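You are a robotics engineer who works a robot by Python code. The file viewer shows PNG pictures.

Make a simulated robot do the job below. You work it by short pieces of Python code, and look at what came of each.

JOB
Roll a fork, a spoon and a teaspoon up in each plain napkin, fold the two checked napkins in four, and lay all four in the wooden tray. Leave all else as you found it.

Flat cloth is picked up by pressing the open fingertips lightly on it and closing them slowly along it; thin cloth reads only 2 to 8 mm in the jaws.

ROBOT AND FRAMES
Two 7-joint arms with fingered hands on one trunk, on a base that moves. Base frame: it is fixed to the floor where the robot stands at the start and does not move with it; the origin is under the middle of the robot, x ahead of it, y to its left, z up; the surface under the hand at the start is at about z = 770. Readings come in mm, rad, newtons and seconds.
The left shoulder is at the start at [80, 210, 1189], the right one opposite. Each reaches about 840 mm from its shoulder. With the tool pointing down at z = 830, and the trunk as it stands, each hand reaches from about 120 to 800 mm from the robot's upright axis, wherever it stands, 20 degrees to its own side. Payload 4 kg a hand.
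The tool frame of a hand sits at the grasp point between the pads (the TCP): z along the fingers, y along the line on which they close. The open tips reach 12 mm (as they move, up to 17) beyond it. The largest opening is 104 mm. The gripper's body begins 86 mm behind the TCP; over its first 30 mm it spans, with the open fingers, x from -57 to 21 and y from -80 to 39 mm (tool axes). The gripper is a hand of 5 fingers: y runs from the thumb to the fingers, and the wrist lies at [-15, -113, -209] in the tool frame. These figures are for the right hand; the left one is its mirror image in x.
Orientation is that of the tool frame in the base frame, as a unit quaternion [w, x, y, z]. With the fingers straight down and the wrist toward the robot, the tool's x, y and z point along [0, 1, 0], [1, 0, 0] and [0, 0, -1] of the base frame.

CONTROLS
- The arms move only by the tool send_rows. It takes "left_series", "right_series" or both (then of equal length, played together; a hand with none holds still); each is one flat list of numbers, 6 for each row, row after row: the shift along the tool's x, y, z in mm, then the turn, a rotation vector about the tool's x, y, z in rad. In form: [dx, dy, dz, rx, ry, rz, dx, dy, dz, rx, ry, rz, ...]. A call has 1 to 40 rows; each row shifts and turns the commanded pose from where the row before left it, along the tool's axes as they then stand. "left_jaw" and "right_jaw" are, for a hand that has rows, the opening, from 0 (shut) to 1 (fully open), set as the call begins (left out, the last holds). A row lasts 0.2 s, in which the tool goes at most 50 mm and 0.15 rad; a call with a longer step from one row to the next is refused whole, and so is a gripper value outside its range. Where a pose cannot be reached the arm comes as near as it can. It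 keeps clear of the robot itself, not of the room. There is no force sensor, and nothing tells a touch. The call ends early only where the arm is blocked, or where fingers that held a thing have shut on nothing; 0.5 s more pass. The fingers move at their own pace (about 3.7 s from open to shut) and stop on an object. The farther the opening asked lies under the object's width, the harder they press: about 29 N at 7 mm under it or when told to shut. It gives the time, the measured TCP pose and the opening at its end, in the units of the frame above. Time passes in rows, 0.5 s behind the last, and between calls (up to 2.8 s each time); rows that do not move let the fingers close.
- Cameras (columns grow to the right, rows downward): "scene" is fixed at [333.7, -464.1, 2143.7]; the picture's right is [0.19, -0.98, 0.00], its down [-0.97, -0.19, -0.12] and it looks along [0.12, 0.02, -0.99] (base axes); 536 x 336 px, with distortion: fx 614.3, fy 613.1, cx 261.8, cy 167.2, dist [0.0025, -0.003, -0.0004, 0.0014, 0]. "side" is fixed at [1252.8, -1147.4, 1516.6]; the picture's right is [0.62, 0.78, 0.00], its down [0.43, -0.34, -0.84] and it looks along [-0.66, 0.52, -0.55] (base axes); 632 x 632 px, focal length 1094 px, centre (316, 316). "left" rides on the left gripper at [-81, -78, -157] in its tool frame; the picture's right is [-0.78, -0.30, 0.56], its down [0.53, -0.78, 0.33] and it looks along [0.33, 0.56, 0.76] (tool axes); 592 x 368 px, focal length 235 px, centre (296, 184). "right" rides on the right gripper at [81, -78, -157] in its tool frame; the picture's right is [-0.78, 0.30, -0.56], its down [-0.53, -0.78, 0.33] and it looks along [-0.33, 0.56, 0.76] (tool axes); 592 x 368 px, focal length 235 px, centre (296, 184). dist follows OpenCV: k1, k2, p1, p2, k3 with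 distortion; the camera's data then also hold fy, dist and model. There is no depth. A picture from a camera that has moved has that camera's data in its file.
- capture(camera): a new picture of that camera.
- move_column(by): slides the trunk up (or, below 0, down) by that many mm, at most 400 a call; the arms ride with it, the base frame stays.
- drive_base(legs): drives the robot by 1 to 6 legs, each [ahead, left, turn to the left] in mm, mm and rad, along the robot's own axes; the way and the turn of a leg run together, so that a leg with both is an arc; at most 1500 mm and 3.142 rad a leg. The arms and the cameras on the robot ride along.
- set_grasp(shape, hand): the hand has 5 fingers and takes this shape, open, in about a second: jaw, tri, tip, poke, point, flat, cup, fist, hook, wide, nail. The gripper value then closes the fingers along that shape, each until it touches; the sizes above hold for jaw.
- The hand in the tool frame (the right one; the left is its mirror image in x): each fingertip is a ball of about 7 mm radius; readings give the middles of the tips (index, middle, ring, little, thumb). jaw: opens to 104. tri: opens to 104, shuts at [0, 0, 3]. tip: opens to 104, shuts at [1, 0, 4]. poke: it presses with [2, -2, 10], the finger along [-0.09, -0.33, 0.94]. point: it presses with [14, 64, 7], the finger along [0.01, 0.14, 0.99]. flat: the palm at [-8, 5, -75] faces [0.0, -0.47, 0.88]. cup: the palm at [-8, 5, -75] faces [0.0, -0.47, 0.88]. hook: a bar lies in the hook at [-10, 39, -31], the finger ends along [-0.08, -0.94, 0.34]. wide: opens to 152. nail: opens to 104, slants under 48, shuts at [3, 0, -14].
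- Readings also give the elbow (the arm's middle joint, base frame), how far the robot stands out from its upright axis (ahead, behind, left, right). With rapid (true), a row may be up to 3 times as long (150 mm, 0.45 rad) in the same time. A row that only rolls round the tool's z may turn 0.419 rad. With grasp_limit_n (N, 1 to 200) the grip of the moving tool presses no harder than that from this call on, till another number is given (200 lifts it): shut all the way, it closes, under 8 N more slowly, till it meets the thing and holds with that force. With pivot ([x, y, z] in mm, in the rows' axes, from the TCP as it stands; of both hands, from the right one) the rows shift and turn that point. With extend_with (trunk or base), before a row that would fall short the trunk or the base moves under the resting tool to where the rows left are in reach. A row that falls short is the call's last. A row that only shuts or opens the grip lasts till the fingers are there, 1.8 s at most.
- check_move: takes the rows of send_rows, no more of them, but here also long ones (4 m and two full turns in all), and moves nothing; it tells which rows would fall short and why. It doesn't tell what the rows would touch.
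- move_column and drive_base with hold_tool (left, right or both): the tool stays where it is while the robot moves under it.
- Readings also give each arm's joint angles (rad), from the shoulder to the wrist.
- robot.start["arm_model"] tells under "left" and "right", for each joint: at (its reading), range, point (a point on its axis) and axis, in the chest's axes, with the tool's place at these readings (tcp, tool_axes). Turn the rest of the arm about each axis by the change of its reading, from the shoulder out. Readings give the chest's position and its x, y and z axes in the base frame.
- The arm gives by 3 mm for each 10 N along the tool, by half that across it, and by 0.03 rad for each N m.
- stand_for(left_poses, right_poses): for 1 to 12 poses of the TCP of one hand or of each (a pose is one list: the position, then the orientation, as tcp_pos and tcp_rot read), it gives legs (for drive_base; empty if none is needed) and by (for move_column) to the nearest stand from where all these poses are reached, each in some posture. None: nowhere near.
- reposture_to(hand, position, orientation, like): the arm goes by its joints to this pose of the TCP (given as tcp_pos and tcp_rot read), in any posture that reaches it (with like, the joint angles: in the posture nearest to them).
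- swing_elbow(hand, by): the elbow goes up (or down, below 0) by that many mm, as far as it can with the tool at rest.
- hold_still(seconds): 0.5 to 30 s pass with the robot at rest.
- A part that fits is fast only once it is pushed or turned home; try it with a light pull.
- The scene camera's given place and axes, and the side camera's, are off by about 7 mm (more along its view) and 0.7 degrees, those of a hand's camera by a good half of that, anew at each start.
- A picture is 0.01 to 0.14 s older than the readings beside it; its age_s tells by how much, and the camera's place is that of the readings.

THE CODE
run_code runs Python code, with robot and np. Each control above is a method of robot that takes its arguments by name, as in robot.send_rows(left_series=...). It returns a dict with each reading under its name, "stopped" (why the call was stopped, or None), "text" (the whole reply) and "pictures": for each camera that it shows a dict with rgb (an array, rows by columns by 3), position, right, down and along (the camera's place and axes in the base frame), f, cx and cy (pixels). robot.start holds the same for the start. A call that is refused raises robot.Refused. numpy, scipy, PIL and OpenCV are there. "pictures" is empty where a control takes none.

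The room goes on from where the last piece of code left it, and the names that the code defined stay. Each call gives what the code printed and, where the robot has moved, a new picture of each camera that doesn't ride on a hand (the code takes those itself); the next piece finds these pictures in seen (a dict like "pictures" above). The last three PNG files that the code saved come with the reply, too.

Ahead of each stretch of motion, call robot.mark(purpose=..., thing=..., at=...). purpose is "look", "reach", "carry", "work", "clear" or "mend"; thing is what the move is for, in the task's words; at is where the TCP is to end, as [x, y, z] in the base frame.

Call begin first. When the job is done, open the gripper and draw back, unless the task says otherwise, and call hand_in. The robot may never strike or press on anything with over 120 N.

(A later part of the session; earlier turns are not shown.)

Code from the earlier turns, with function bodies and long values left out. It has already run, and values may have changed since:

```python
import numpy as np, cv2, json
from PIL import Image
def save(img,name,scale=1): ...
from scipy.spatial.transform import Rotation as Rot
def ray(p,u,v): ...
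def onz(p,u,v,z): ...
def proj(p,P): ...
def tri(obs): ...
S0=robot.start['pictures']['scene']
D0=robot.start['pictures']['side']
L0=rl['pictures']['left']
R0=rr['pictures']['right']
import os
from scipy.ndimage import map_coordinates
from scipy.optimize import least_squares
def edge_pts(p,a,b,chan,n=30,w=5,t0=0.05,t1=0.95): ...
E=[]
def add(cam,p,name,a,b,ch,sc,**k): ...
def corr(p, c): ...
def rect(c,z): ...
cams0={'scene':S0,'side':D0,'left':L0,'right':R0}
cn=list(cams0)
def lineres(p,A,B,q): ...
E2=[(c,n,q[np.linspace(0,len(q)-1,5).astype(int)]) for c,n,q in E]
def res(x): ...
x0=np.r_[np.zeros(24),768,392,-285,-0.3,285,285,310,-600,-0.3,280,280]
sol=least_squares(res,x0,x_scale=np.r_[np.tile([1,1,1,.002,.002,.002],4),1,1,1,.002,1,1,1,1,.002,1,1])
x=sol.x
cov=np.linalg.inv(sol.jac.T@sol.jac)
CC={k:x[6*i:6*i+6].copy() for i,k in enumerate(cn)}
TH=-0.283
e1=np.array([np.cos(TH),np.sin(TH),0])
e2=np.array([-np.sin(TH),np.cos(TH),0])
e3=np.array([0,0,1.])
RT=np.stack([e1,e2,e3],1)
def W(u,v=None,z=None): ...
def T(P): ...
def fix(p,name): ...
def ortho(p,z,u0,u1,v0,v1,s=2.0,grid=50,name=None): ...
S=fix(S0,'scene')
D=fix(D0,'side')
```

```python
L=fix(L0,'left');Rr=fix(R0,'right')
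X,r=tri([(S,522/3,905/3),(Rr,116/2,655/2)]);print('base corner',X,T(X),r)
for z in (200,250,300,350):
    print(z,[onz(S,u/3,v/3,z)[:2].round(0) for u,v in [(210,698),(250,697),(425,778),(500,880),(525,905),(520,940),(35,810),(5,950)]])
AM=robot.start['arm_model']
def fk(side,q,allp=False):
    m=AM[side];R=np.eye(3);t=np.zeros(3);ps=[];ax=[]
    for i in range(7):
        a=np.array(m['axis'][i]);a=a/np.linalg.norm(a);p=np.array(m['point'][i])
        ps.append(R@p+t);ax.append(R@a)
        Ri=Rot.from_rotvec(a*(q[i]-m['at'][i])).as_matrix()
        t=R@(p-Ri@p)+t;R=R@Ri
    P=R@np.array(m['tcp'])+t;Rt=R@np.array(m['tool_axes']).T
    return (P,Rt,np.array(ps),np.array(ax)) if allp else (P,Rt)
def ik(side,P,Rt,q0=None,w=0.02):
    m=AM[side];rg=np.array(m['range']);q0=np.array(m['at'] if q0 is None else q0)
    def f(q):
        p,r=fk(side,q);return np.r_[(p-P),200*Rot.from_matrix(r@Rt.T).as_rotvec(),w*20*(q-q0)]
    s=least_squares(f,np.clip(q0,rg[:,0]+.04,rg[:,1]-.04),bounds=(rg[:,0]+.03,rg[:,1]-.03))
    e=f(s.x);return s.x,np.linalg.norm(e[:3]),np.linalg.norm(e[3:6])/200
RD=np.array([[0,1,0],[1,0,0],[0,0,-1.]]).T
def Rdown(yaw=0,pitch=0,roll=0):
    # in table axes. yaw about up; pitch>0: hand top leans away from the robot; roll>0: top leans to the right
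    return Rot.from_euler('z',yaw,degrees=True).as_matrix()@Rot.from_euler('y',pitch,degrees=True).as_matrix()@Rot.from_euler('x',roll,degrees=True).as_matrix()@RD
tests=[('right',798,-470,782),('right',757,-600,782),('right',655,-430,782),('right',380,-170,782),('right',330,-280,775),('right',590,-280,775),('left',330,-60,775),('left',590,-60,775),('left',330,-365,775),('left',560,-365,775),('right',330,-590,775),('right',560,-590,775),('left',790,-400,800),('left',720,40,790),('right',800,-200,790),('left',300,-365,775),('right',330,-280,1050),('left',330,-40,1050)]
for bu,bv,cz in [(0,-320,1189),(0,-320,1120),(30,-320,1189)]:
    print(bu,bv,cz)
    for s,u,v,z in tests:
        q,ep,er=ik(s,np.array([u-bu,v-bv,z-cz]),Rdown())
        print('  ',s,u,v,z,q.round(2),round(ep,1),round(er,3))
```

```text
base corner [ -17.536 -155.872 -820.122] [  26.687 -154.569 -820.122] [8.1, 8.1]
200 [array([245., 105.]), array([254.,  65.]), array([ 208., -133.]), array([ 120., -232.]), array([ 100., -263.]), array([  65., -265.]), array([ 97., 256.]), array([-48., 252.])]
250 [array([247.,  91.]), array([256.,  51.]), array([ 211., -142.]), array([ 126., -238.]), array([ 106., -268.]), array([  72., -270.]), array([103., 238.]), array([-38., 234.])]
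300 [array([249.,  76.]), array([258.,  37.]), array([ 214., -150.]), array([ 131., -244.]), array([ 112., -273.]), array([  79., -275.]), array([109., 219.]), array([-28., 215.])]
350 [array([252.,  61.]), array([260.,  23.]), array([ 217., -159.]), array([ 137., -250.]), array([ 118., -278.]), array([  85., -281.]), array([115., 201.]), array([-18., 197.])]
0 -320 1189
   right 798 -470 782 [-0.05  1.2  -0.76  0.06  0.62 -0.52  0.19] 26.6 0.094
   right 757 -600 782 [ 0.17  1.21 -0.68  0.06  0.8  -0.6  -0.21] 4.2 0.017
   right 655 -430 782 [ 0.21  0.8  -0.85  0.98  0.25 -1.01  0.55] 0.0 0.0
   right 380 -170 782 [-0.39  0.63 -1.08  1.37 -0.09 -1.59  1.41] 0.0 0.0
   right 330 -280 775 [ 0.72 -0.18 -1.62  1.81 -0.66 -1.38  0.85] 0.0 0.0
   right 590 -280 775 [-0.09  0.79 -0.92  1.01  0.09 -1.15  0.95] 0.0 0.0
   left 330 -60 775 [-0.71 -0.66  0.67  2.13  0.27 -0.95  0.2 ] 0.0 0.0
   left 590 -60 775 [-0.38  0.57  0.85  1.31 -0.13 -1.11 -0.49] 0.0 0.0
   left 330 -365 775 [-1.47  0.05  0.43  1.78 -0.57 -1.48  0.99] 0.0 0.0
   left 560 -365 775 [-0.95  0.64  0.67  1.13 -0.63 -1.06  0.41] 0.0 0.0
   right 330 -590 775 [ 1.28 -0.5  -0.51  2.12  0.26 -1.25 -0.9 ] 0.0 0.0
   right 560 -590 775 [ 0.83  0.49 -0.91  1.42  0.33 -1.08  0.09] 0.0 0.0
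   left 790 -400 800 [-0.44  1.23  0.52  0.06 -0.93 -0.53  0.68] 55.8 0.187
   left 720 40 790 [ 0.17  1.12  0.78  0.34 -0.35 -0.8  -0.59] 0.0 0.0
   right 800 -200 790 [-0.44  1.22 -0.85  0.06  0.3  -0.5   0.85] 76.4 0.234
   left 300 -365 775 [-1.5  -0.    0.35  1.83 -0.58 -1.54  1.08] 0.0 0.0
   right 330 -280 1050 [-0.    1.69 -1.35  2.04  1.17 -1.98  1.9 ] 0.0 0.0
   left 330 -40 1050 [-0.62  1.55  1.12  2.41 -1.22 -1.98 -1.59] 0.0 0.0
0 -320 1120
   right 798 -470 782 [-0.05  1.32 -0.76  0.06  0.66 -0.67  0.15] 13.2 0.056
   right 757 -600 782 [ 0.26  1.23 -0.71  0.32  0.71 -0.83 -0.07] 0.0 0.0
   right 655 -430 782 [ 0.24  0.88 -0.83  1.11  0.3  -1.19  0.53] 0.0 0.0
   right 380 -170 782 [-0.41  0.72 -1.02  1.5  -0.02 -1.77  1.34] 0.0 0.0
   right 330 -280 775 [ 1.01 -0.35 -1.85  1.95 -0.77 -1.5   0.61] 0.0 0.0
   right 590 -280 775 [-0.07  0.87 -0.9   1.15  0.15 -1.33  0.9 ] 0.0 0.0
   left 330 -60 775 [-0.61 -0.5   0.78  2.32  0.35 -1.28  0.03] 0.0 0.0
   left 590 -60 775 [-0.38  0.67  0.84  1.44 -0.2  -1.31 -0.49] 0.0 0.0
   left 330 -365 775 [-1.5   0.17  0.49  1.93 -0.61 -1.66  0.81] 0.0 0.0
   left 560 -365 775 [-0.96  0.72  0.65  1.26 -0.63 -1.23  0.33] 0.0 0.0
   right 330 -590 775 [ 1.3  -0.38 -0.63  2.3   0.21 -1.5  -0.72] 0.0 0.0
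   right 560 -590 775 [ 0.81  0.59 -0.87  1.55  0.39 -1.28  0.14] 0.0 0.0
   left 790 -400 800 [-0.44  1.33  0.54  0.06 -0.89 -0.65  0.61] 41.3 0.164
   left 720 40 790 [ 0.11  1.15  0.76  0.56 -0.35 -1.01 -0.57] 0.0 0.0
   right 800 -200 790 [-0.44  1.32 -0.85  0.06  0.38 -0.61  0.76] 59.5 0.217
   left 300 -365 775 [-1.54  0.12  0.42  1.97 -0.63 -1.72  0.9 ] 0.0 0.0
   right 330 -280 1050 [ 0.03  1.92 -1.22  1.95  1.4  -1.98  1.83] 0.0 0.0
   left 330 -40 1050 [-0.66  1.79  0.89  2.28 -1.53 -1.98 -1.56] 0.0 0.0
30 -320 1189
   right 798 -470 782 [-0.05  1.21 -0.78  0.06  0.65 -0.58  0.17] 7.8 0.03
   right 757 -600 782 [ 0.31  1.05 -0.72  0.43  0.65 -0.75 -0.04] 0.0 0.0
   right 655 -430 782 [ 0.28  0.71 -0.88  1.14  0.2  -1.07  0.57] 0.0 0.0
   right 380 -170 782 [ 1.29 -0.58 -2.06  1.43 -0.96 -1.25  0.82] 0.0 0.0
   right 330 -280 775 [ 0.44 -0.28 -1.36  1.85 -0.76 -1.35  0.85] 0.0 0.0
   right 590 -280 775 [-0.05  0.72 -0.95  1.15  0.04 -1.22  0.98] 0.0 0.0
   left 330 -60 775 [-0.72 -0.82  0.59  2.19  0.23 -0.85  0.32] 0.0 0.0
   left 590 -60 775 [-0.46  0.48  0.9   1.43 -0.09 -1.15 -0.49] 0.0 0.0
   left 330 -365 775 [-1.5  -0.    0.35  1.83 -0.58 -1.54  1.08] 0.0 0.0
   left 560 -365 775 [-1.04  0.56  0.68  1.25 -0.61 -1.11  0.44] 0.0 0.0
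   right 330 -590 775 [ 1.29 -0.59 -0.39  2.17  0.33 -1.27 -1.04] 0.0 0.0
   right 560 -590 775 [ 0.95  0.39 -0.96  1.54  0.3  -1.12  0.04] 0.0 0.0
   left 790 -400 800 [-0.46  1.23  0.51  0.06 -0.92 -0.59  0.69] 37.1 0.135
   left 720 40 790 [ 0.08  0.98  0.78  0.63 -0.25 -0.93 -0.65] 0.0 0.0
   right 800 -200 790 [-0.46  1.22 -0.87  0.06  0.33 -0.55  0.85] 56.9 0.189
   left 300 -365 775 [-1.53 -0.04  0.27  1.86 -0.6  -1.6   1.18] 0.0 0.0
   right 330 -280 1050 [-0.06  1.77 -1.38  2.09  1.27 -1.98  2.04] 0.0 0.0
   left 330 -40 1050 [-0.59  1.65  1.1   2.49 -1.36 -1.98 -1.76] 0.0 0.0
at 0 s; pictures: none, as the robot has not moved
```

```python
from scipy.spatial.transform import Slerp
CMD={};LAST={'r':robot.start};LOG=[]
def q2R(q): return Rot.from_quat([q[1],q[2],q[3],q[0]]).as_matrix()
def meas(side,r=None):
    r=r or LAST['r'];return T(r[side+'_tcp_pos']),RT.T@q2R(r[side+'_tcp_rot'])
def sync(sides=('left','right')):
    for s in sides: CMD[s]=meas(s)
def ypr(R): return Rot.from_matrix(R@RD.T).as_euler('ZYX',degrees=True).round(1)
def tips(side,r=None):
    r=r or LAST['r'];p,R=meas(side,r);return p+np.array(r[side+'_fingertips'])@R.T
def show(sides=('left','right'),tp=False):
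    r=LAST['r']
    print('t',r['time'],'stopped',r['stopped'],'chest',T(r['chest position']).round(0))
    for s in sides:
        p,R=meas(s);print(' ',s,p.round(1),ypr(R),'err',(p-CMD[s][0]).round(1),(ypr(R)-ypr(CMD[s][1])).round(1),'open',r[s+'_opening'],'q',np.round(r[s+'_joint angles'],2))
        if tp: print('    tool tips',r[s+'_fingertips']);print('    tips',tips(s).round(1).tolist())
def mark(purpose,thing,at): robot.mark(purpose=purpose,thing=thing,at=[float(round(a,1)) for a in W(at)])
def rows_from(side,poses):
    p,R=CMD[side];out=[]
    for P,Q in poses:
        out+=list(R.T@(P-p))+list(Rot.from_matrix(R.T@Q).as_rotvec());p,R=np.asarray(P,float),Q
    return [float(a) for a in out]
def play(poses,jaw=None,check=False,**kw):
    # poses: {side:[(P,R),...]}, jaw: {side: mm}
    n=len(next(iter(poses.values())));r=None
    for i0 in range(0,n,40):
        a={}
        for s,ps in poses.items():
            a[s+'_series']=rows_from(s,ps[i0:i0+40])
            if jaw and s in jaw and i0==0 and not check: a[s+'_jaw']=float(np.clip(jaw[s]/104,0,1))
        if check:
            r=robot.check_move(**a);print(r['text']);return r
        r=robot.send_rows(**a,**kw);LAST['r']=r;LOG.append({k:v for k,v in r.items() if k!='pictures'})
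        for s,ps in poses.items(): CMD[s]=(np.array(ps[i0:i0+40][-1][0],float),ps[i0:i0+40][-1][1])
        if r['stopped']:
            print('STOPPED',r['stopped']);print(r['text']);return r
    return r
def plan(wps,v=40,acc=14,blend=40,w=0.12,vend=None):
    # wps: {side:[(P,R or None),...]} same count; smooth rows through blended corners
    dense={};N=40
    for s,ws in wps.items():
        P=[CMD[s][0]];Q=[CMD[s][1]]
        for p,q in ws: P.append(np.array(p,float));Q.append(Q[-1] if q is None else q)
        P=np.array(P);m=len(P)-1;ts=np.linspace(0,m,m*N+1)
        X=np.stack([np.interp(ts,np.arange(m+1),P[:,k]) for k in range(3)],1)
        for j in range(1,m):
            la=np.linalg.norm(P[j]-P[j-1]);lb=np.linalg.norm(P[j+1]-P[j])
            if la<1e-6 or lb<1e-6 or blend<=0: continue
            fa=min(.5,blend/la);fb=min(.5,blend/lb)
            A=P[j]+(P[j-1]-P[j])*fa;B=P[j]+(P[j+1]-P[j])*fb
            k=(ts>=j-fa)&(ts<=j+fb);tt=np.where(ts[k]<j,0.5*(ts[k]-j+fa)/fa,0.5+0.5*(ts[k]-j)/fb)[:,None]
            X[k]=(1-tt)**2*A+2*tt*(1-tt)*P[j]+tt**2*B
        dense[s]=(X,Slerp(np.arange(m+1),Rot.from_matrix(np.array(Q))))
    ds=np.zeros(len(ts)-1)
    for s,(X,sl) in dense.items():
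        rr_=sl(ts);da=(rr_[:-1].inv()*rr_[1:]).magnitude()
        ds=np.maximum(ds,np.maximum(np.linalg.norm(np.diff(X,axis=0),axis=1),da*v/w))
    Sx=np.r_[0,np.cumsum(ds+1e-9)];Ltot=Sx[-1]
    st=[];n=1
    while True:
        k=np.arange(n);st=np.minimum(v,np.minimum(acc*(k+1),(vend or acc)*(n-k)))
        if st.sum()>=Ltot: break
        n+=1
    sk=np.cumsum(st)/st.sum()*Ltot;tk=np.clip(np.interp(sk,Sx,ts),0,m)
    return {s:[(np.array([np.interp(t,ts,X[:,k]) for k in range(3)]),sl(t).as_matrix()) for t in tk] for s,(X,sl) in dense.items()}
def go(left=None,right=None,jaw=None,v=40,acc=14,blend=40,check=False,vend=None,w=0.12,**kw):
    wps={s:x for s,x in (('left',left),('right',right)) if x is not None}
    return play(plan(wps,v,acc,blend,w,vend),jaw,check,**kw)
def cap(name):
    return fix(robot.capture(camera=name)['pictures'][name],name)
robot.mark(purpose='reach',thing='cutlery in the tray',at=[float(a) for a in W(355,-730,924)])
r=robot.drive_base(legs=[[-26.5,-320.3,-0.282]]);LAST['r']=r;sync();print(r['text']);show()
print(T(np.r_[r['robot x, y, heading'][:2],0]))
```

```text
time: 2.7
left_tcp_pos: [316.3, -497.4, 950.4]
left_tcp_rot: [-0.002, 0.798, 0.603, 0.001]
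left_opening: 103.7
left_shape: jaw
left_fingertips: [[-6.0, 58.2, 3.8], [10.4, 58.7, 3.9], [27.4, 59.9, 0.0], [43.3, 57.2, -18.8], [0.2, -58.7, 2.1]]
left_joint angles: [-1.288, 0.682, 0.564, 1.765, -0.77, -1.719, 0.367]
left_elbow: [54.0, -310.0, 945.0]
right_tcp_pos: [140.6, -799.9, 923.5]
right_tcp_rot: [-0.001, 0.799, 0.602, 0.001]
right_opening: 103.7
right_shape: jaw
right_fingertips: [[6.2, 58.1, 3.5], [-11.3, 58.4, 4.2], [-28.0, 59.1, -0.1], [-42.6, 56.7, -18.8], [0.3, -59.2, 2.1]]
right_joint angles: [1.627, 0.391, -0.73, 2.11, 0.763, -1.815, -0.452]
right_elbow: [-94.9, -628.0, 906.0]
trunk travel left (down, up): [-564.0, 276.0]
robot x, y, heading: [-68.8, -313.8, -0.275]
stands out: [500.0, 270.0, 290.0, 470.0]
chest position: [-69.4, -316.5, 1188.6]
chest axes: [[0.9625, -0.2712, -0.0013], [0.2712, 0.9625, 0.0022], [0.0007, -0.0025, 1.0]]
t 2.7 stopped None chest [  22. -323. 1189.]
  left [ 442.6 -389.3  950.4] [0.4 0.1 0.2] err [0. 0. 0.] [0. 0. 0.] open 103.7 q [-1.29  0.68  0.56  1.76 -0.77 -1.72  0.37]
  right [ 358.4 -728.8  923.5] [0.2 0.  0.2] err [0. 0. 0.] [0. 0. 0.] open 103.7 q [ 1.63  0.39 -0.73  2.11  0.76 -1.82 -0.45]
[  21.561 -320.529    0.   ]
at 3 s; pictures: scene, side
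```

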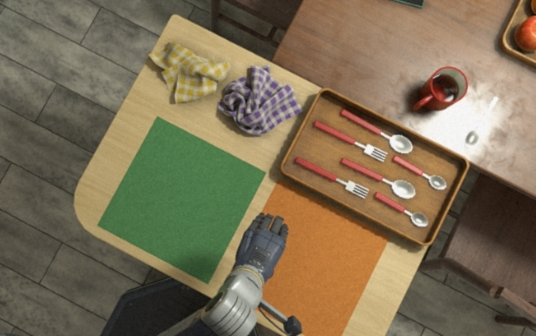

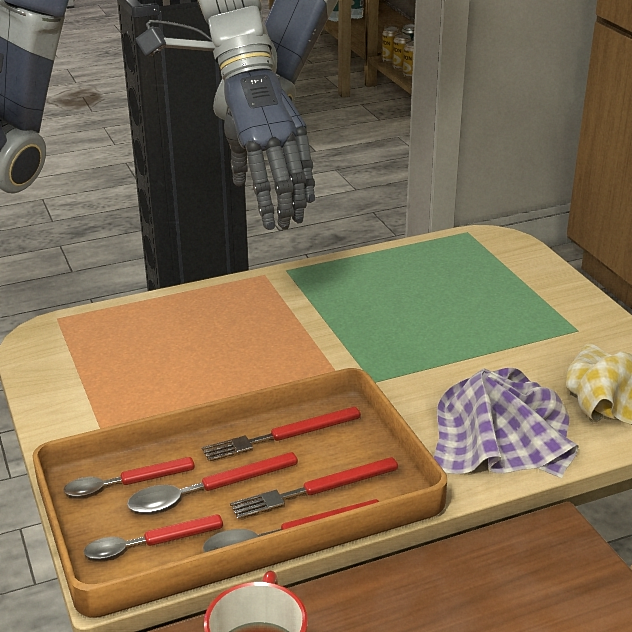

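```python
L1=robot.capture(camera='left')['pictures']['left'];R1=robot.capture(camera='right')['pictures']['right']
S1=seen['scene'];D1=seen['side']
mark('reach','fork',[657,-420,850])
r=go(left=[((400,-100,930),Rdown()),((390,120,900),Rdown())],right=[((480,-560,915),Rdown()),((657,-420,850),Rdown())],jaw={'right':28},blend=120)
show(tp=True)
R2=robot.capture(camera='right')['pictures']['right'];L2=robot.capture(camera='left')['pictures']['left']
save(np.vstack([L1['rgb'],R1['rgb']]),'a.png',1.5);save(R2['rgb'],'r.png',2.5);save(L2['rgb'],'l.png',2)
```

```text
t 6.8 stopped None chest [  23. -320. 1189.]
  left [388.9 121.7 899.1] [ 0.4  0.1 -0.1] err [-1.1  1.7 -0.9] [ 0.4  0.1 -0.1] open 103.7 q [ 0.12  0.59  1.06  1.92  0.09 -1.95 -1.12]
    tool tips [[-6.0, 58.2, 3.8], [10.4, 58.7, 3.9], [27.4, 59.9, 0.0], [43.3, 57.2, -18.8], [0.2, -58.7, 2.1]]
    tips [[447.1, 116.1, 895.2], [447.5, 132.5, 895.1], [448.6, 149.5, 899.0], [445.8, 165.4, 917.8], [330.2, 121.6, 897.1]]
  right [ 656.3 -418.8  850.8] [0.4 0.  0.2] err [-0.7  1.2  0.8] [0.4 0.  0.2] open 27.4 q [ 0.29  0.85 -0.91  1.23  0.3  -1.24  0.6 ]
    tool tips [[6.8, 21.1, 4.1], [-10.9, 20.9, 4.4], [-26.8, 21.5, 0.5], [-42.7, 24.5, -11.8], [0.5, -22.1, 3.0]]
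    tips [[677.4, -411.8, 846.7], [677.3, -429.5, 846.4], [678.0, -445.4, 850.2], [681.1, -461.4, 862.5], [634.2, -418.4, 847.8]]
at 7 s; pictures: scene, side, a.png, r.png, l.png
```

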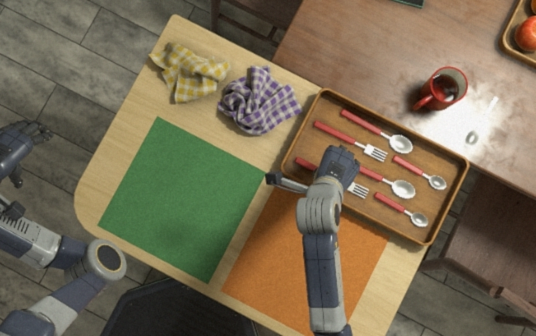

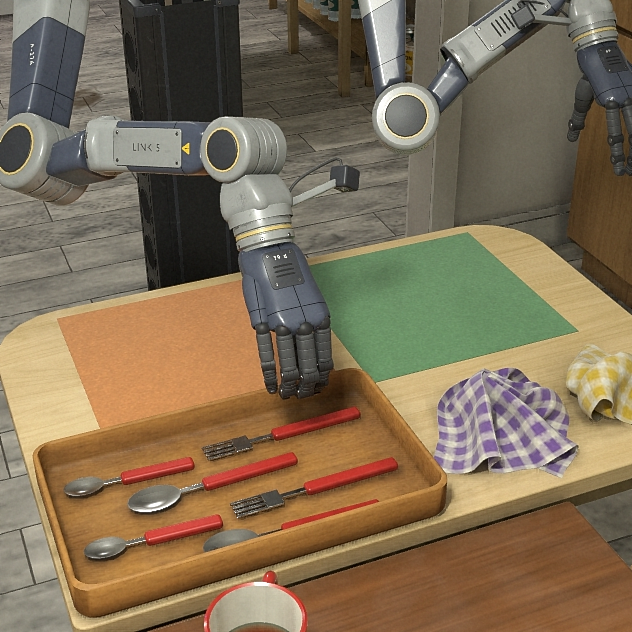

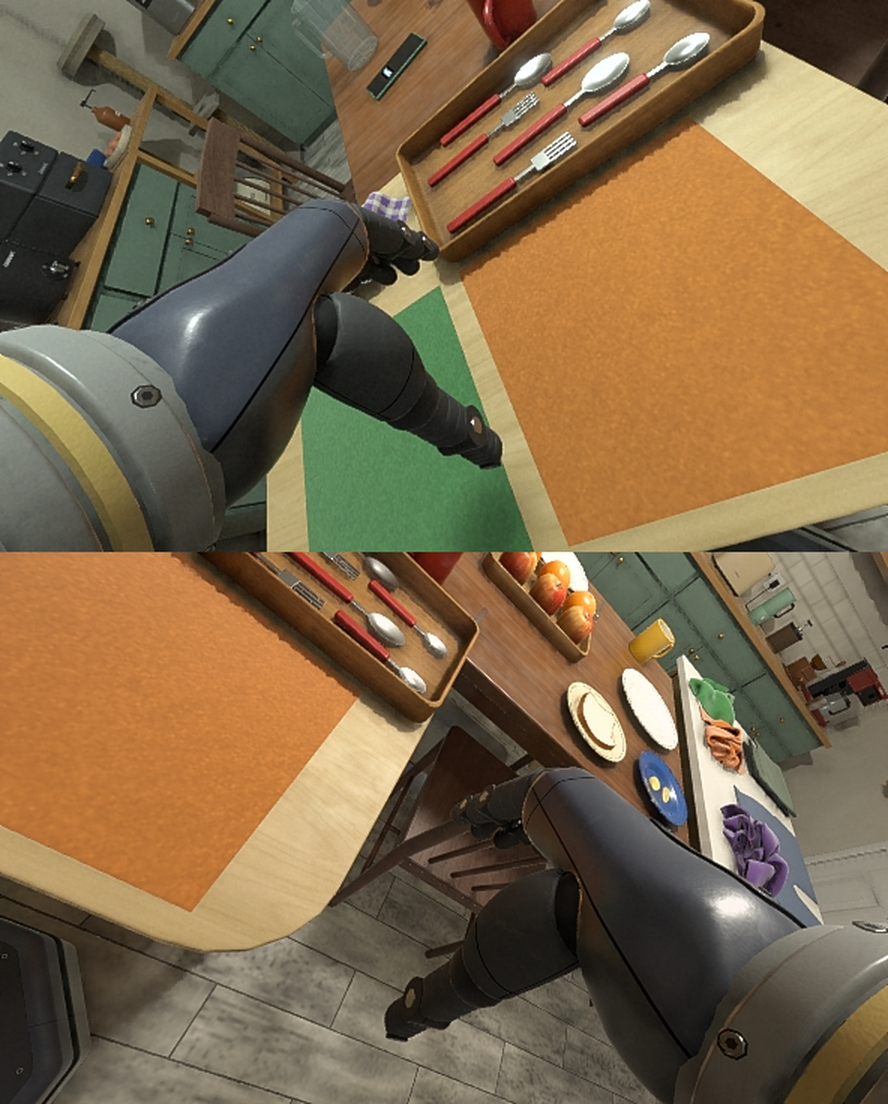

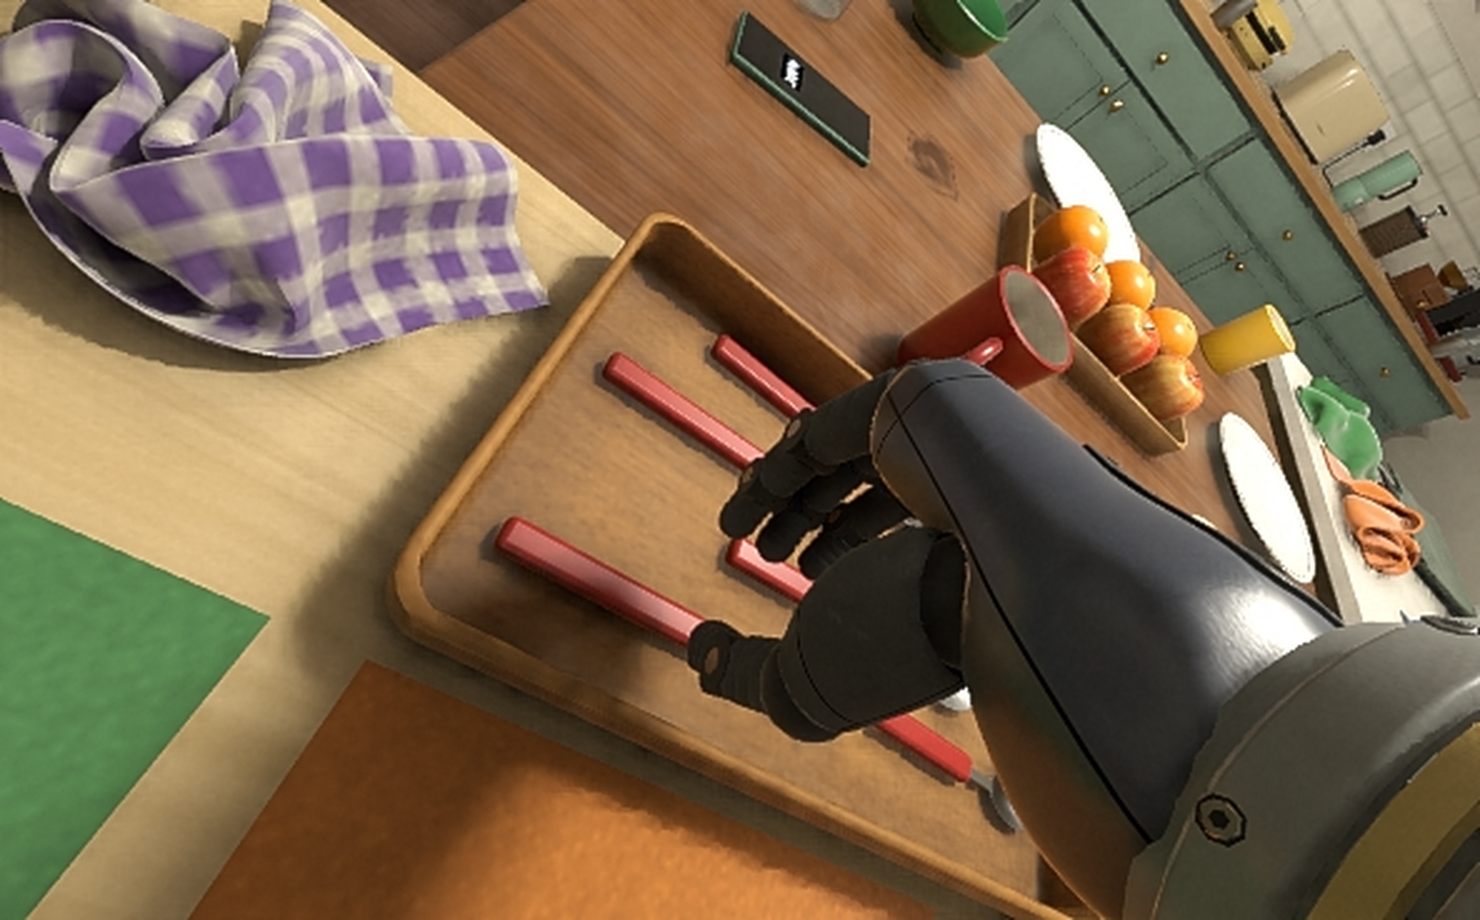

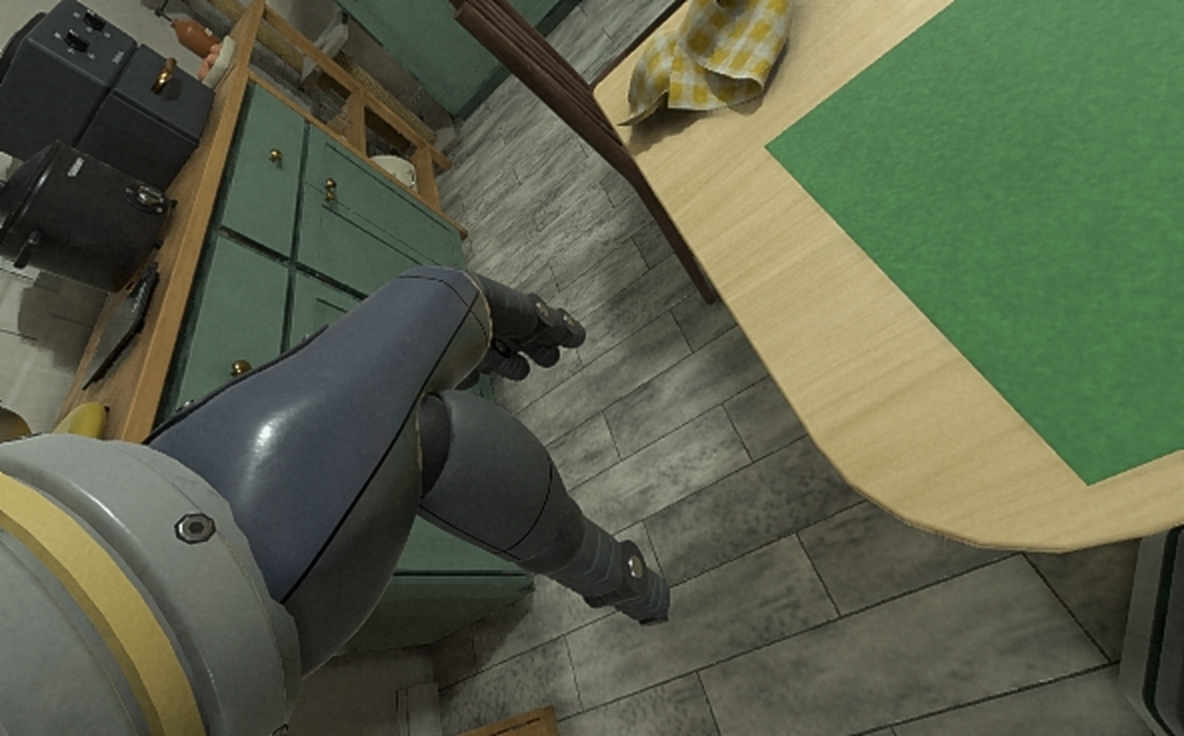

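```python
def auto_edges(p,name,G,O,w=5):
    pf=fix(p,name);out=[];H,Wd=p['rgb'].shape[:2];img=p['rgb'].astype(float)
    for pre,Rc in (('g',G),('o',O)):
        ctr=np.mean([Rc['N'][0],Rc['F'][1]],0)
        for en,(A,B) in Rc.items():
            if pre=='o' and en=='F': continue
            qs=[]
            for t in np.linspace(.06,.94,24):
                P=A+(B-A)*t
                if (P-pf['position'])@pf['along']<30: continue
                c=proj(pf,P);d=proj(pf,P+(B-A)*.01)-c;d/=np.linalg.norm(d);nn=np.array([-d[1],d[0]])
                if nn@(proj(pf,P+(ctr-P)*.02)-c)<0: nn=-nn
                if not(8<c[0]<Wd-8 and 8<c[1]<H-8): continue
                ss=np.arange(-w,w+.01,.25)
                prof=np.stack([np.mean([map_coordinates(img[...,k],[c[1]+j*d[1]+ss*nn[1],c[0]+j*d[0]+ss*nn[0]],order=1) for j in(-1,0,1)],0) for k in range(3)],1)
                a=prof[:5].mean(0);b=prof[-5:].mean(0)
                wood=a[0]>110 and 0.8<a[1]/a[0]<0.97 and 0.5<a[2]/a[0]<.8
                cl=(b[1]>b[0]*1.25 and b[1]>70) if pre=='g' else (b[0]>130 and b[1]/b[0]<.72)
                if not(wood and cl): continue
                F=prof[:,1]-prof[:,0];lo=F[:5].mean();hi=F[-5:].mean()
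                fr=np.clip((F-lo)/(hi-lo),-.2,1.2);qs.append(c+nn*(w-fr.mean()*2*w))
            if len(qs)>=5:
                q=np.array(qs);q0=q-q.mean(0);r=q0@np.linalg.svd(q0)[2][1];q=q[np.abs(r)<.5]
                if len(q)>=4: out.append((pre+en,q[np.linspace(0,len(q)-1,4).astype(int)]))
    return out
G=rect(x[25:30],x[24]);O=rect(x[30:35],x[24])
views=[('scene',S1,1),('side',D1,1),('left',L0,0),('right',R0,0),('left',L1,1),('right',R1,1),('left',L2,1),('right',R2,1)]
VE=[auto_edges(p,n,G,O) for n,p,_ in views];print([[e[0] for e in v] for v in VE])
def shift(p,b):
    Rz=Rot.from_euler('z',b[2]).as_matrix();q=dict(p);q['position']=Rz@p['position']+np.r_[b[:2],0]
    for k in('right','down','along'): q[k]=Rz@p[k]
    return q
def res2(x):
    z=x[24];G=rect(x[25:30],z);O=rect(x[30:35],z);r=[]
    for j,((n,p,aft),ve) in enumerate(zip(views,VE)):
        i=cn.index(n);c=x[6*i:6*i+6].copy()
        if j>=2: c=c+x[38+6*(j-2):44+6*(j-2)]
        q=corr(p,c)
        if not aft: q=shift(q,x[35:38])
        for en,pts_ in ve:
            A,B=(G if en[0]=='g' else O)[en[1]];r+=list(lineres(q,A,B,pts_)/0.25)
    for i,k in enumerate(cn):
        sp,sr=(5,0.008) if i<2 else (2.5,0.0045)
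        r+=list(x[6*i:6*i+3]/sp)+list(x[6*i+3:6*i+6]/sr)
    r+=[(z-770)/5,(x[33]-x[34])/1,x[35]/2,x[36]/2,x[37]/.003]
    r+=list(x[38:]/np.tile([.6,.6,.6,.0012,.0012,.0012],6))
    return np.array(r)
x1=np.r_[x[:35],np.zeros(3+36)]
sol=least_squares(res2,x1,x_scale=np.r_[np.tile([1,1,1,.002,.002,.002],4),1,1,1,.002,1,1,1,1,.002,1,1,1,1,.002,np.tile([1,1,1,.002,.002,.002],6)])
x2=sol.x;print(sol.cost,len(sol.fun));print(x2[:24].reshape(4,6));print(x2[24:38]);print(np.sqrt(np.diag(np.linalg.inv(sol.jac.T@sol.jac)))[24:38])
CC={k:x2[6*i:6*i+6].copy() for i,k in enumerate(cn)}
print(T(np.r_[x2[25:27],0]),T(np.r_[x2[30:32],0]))
def overlay(p,pts,rad=7,s=2.5,crop=None):
    im=np.array(Image.fromarray(p['rgb']).resize((int(p['rgb'].shape[1]*s),int(p['rgb'].shape[0]*s)),Image.LANCZOS))
    for P in pts:
        Pw=W(P);c=(proj(p,Pw)+.5)*s-.5;d=(Pw-p['position'])@p['along']
        if d>5: cv2.circle(im,(int(round(c[0])),int(round(c[1]))),max(1,int(rad*p['f']/d*s)),(0,255,255),1)
    if crop: im=im[int(crop[1]*s):int(crop[3]*s),int(crop[0]*s):int(crop[2]*s)]
    return im
a=overlay(fix(R2,'right'),tips('right'),s=5,crop=(250,130,420,310));b=overlay(fix(seen['side'],'side'),tips('right'),s=7.5,crop=(230,300,350,420))
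Image.fromarray(np.hstack([a,b])).save('a.png')
# hand profile on the plane x=0 of the tool
def toolplane(p,side,x0,s=5):
    P,R=meas(side);ys=np.arange(-100,100,1/s);zs=np.arange(-120,30,1/s);Z,Y=np.meshgrid(zs,ys,indexing='ij')
    X=(np.stack([np.full_like(Y,x0),Y,Z],-1)@R.T+P)@RT.T;uv=proj(p,X).astype(np.float32)
    im=cv2.remap(p['rgb'],uv[...,0],uv[...,1],cv2.INTER_CUBIC);im=np.clip(255*(im/255.)**.6,0,255).astype(np.uint8)
    for y in range(-100,100,20): cv2.line(im,((y+100)*s,0),((y+100)*s,im.shape[0]),(0,255,255),1);cv2.putText(im,str(y),((y+100)*s+2,12),0,.45,(255,255,255),1)
    for z in range(-120,30,20): cv2.line(im,(0,(z+120)*s),(im.shape[1],(z+120)*s),(0,255,255),1);cv2.putText(im,str(z),(2,(z+120)*s-2),0,.45,(255,255,255),1)
    return im
Image.fromarray(toolplane(fix(R2,'right'),'right',5)).save('b.png')
```

```text
[['gN', 'gF', 'gL', 'gR', 'oL', 'oR'], ['gN', 'gF', 'gL', 'gR', 'oN', 'oL', 'oR'], ['gN', 'gF', 'gL'], ['gN', 'gF', 'gL', 'gR', 'oL', 'oR'], ['gF', 'gL', 'gR', 'oN', 'oL', 'oR'], ['oN', 'oR'], ['gF', 'gL'], ['gF', 'gR']]
18.69803384076952 201
[[ 4.703  0.889 -0.39   0.002  0.011 -0.006]
 [-1.189 -1.004 -0.606  0.006 -0.003  0.004]
 [ 0.985  1.992 -1.211  0.001 -0.002 -0.004]
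 [-0.62  -2.3    0.785  0.005 -0.002 -0.005]]
[ 770.429  394.371 -291.132   -0.279  279.429  279.634  308.706 -589.19    -0.28   279.985  279.985    0.086   -0.61     0.001]
[1.661 1.749 1.724 0.002 0.452 0.44  1.775 1.681 0.002 1.087 0.427 0.939 0.926 0.002]
[ 459.979 -169.428    0.   ] [ 460.951 -479.551    0.   ]
at 7 s; pictures: a.png, b.png
```

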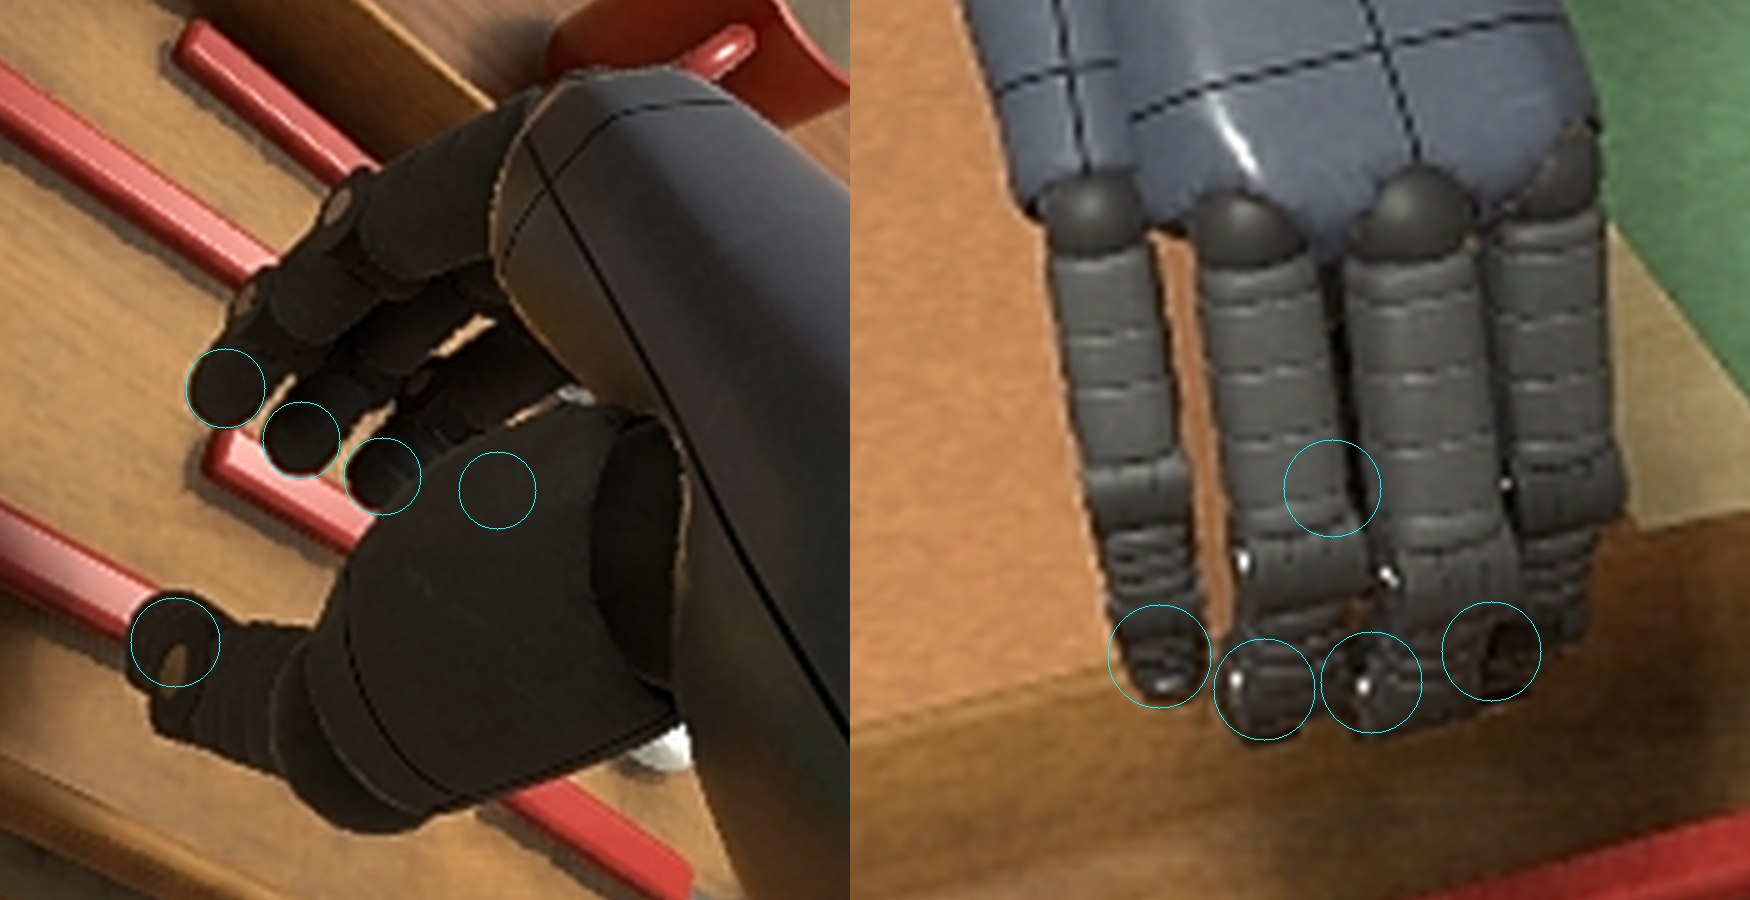

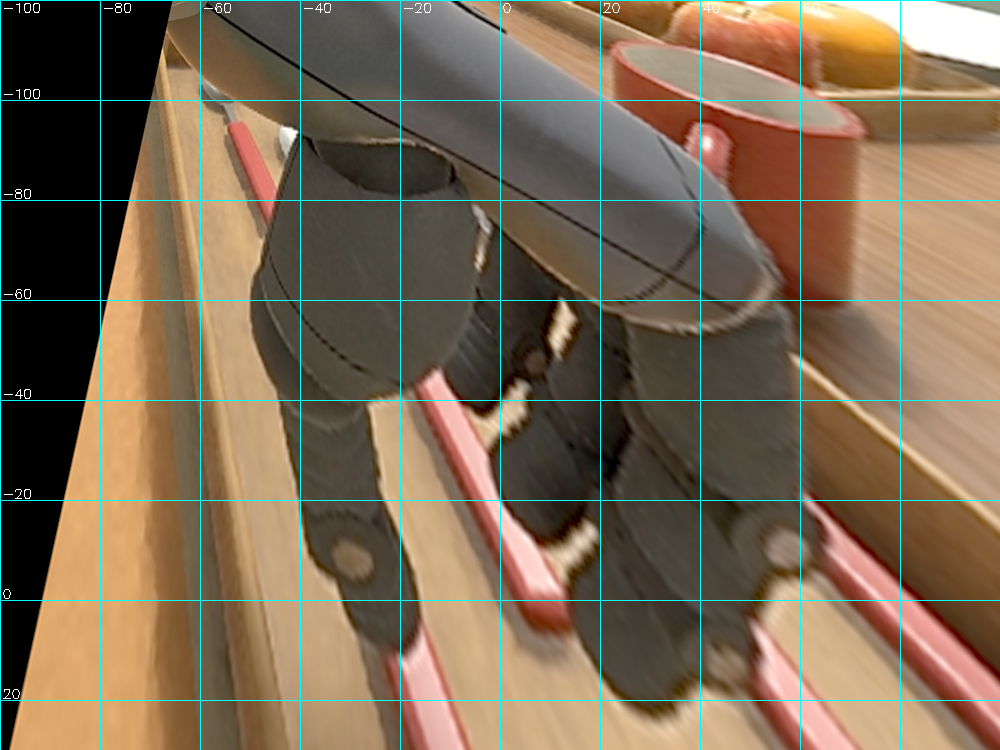

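```python
ims=[]
for n,p in (('right',R2),('scene',S1),('left',L1),('side',D1)):
    ims.append(ortho(fix(p,n),785,595,725,-480,-320,5,grid=20))
Image.fromarray(np.vstack([np.hstack(ims[:2]),np.hstack(ims[2:])])).save('a.png')
save(R2['rgb'][190:270,180:300],'b.png',10)
```

```text
at 7 s; pictures: a.png, b.png
```

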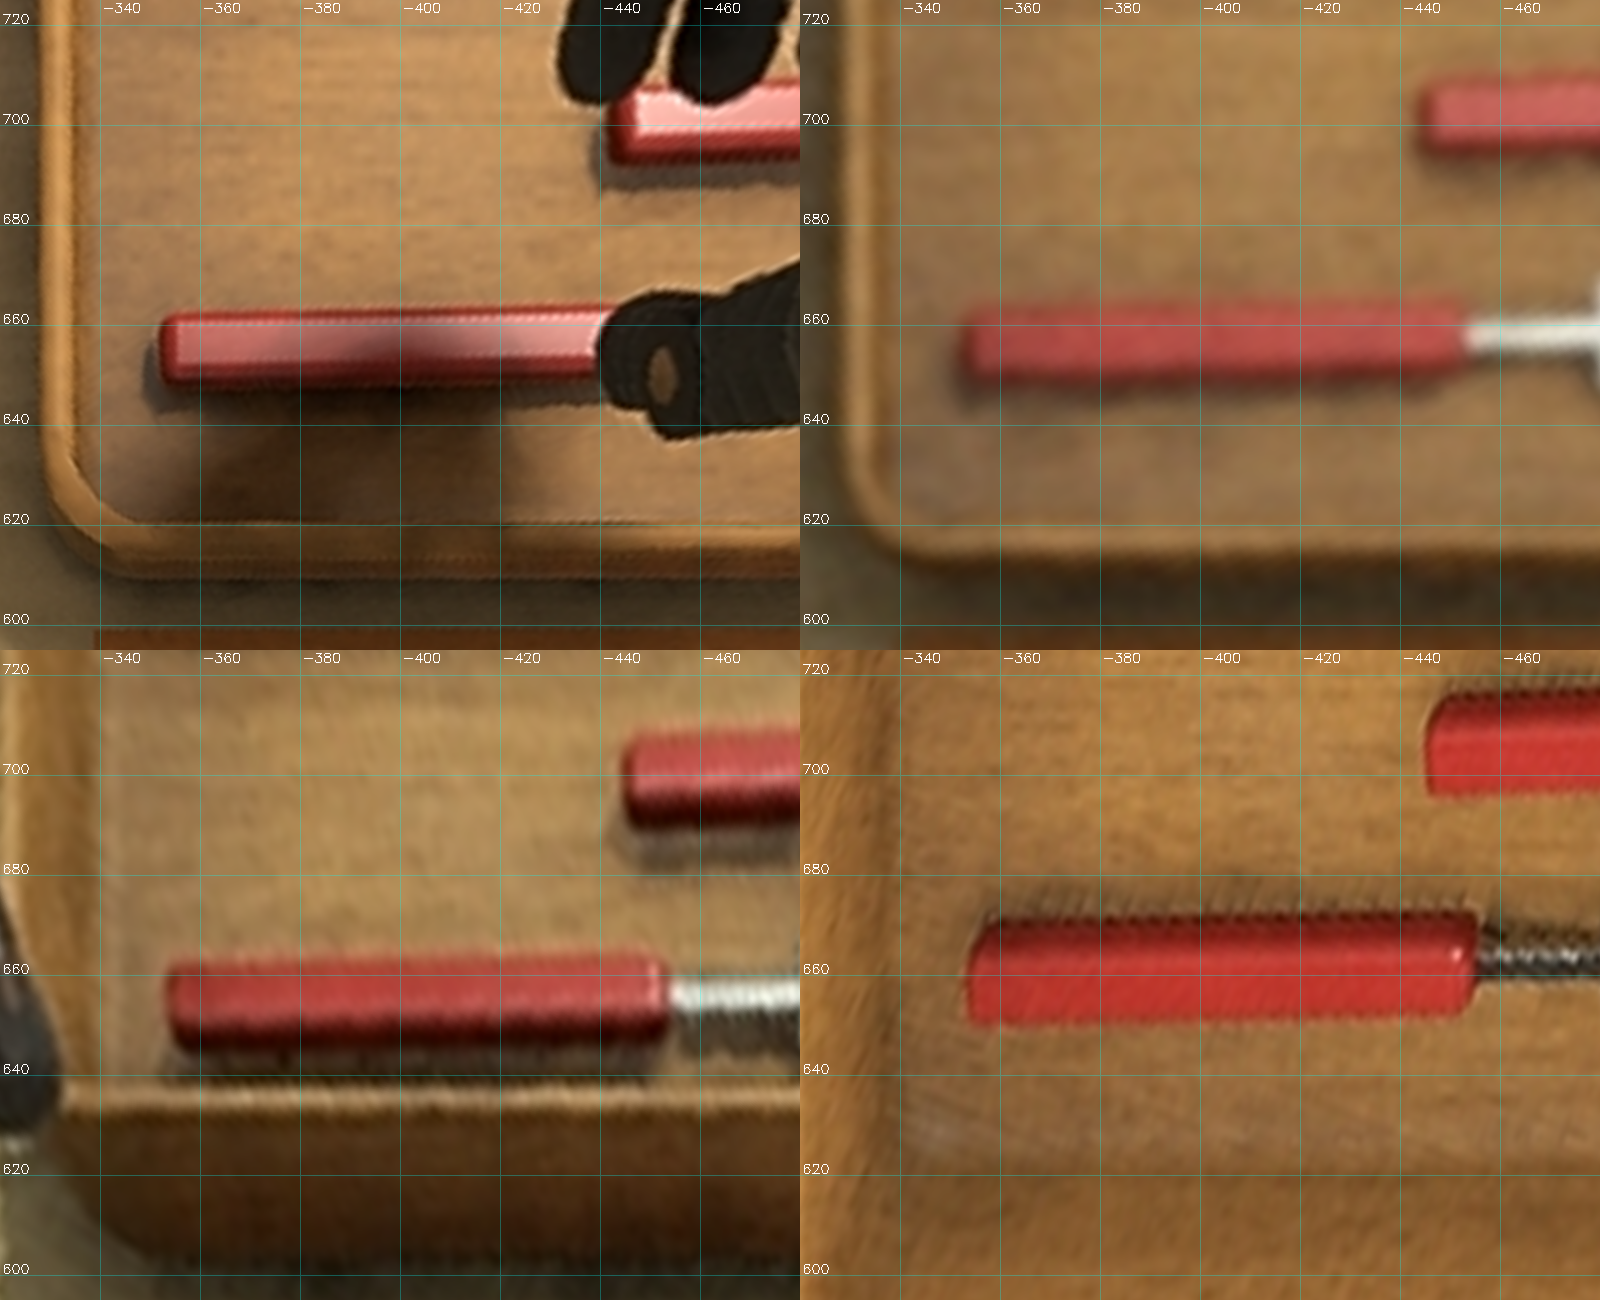

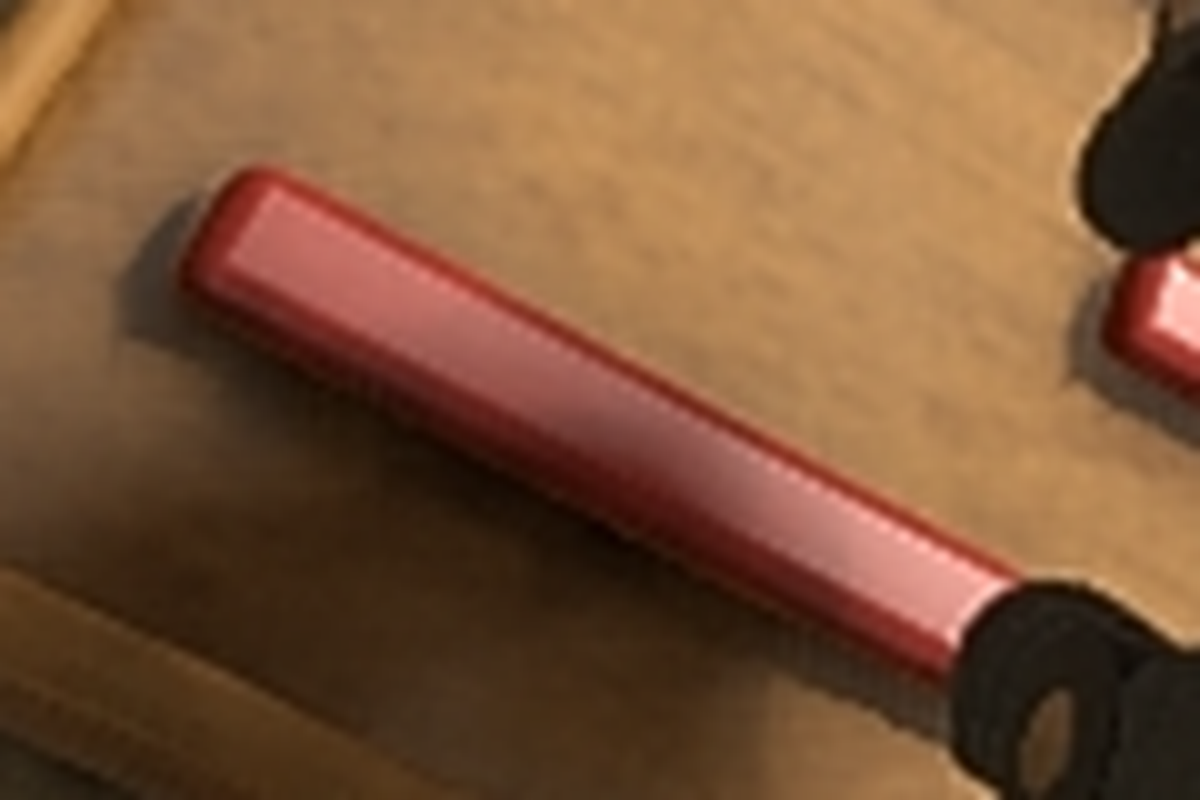

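```python
def hold(sides,n=1,jaw=None,**kw):
    return play({s:[CMD[s]]*n for s in sides},jaw,**kw)
mark('reach','fork',[659,-421,787])
r=go(right=[((660,-422,786.3),Rdown(0.6))],v=25,acc=10,vend=4);show(['right'],True)
r=hold(['right'],1,jaw={'right':0},grasp_limit_n=10);show(['right'],True)
R3=cap('right');save(R3['rgb'],'r.png',2.5)
```

```text
t 8.4 stopped None chest [  23. -320. 1189.]
  right [ 659.  -421.   788.7] [0.4 0.  0.2] err [-1.   1.   2.4] [-0.2  0.   0.2] open 27.4 q [ 0.28  0.78 -0.95  1.11  0.26 -1.07  0.62]
    tool tips [[6.8, 21.1, 4.1], [-10.9, 20.9, 4.4], [-26.8, 21.5, 0.5], [-42.7, 24.5, -11.8], [0.5, -22.1, 3.0]]
    tips [[680.0, -414.1, 784.6], [679.9, -431.8, 784.3], [680.7, -447.7, 788.1], [683.8, -463.6, 800.4], [636.9, -420.7, 785.7]]
t 10.1 stopped None chest [  23. -320. 1189.]
  right [ 659.1 -420.9  788.9] [0.4 0.  0.2] err [-0.9  1.1  2.6] [-0.2  0.   0.2] open 7.2 q [ 0.28  0.78 -0.95  1.1   0.26 -1.07  0.62]
    tool tips [[5.8, 11.8, 4.0], [-11.1, 10.6, 3.8], [-28.7, 8.1, 1.2], [-43.2, 6.7, -12.0], [1.1, -14.3, 3.1]]
    tips [[670.9, -415.0, 784.9], [669.8, -431.9, 785.1], [667.4, -449.5, 787.6], [666.1, -464.1, 800.8], [644.8, -419.9, 785.8]]
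at 10 s; pictures: scene, side, r.png
```

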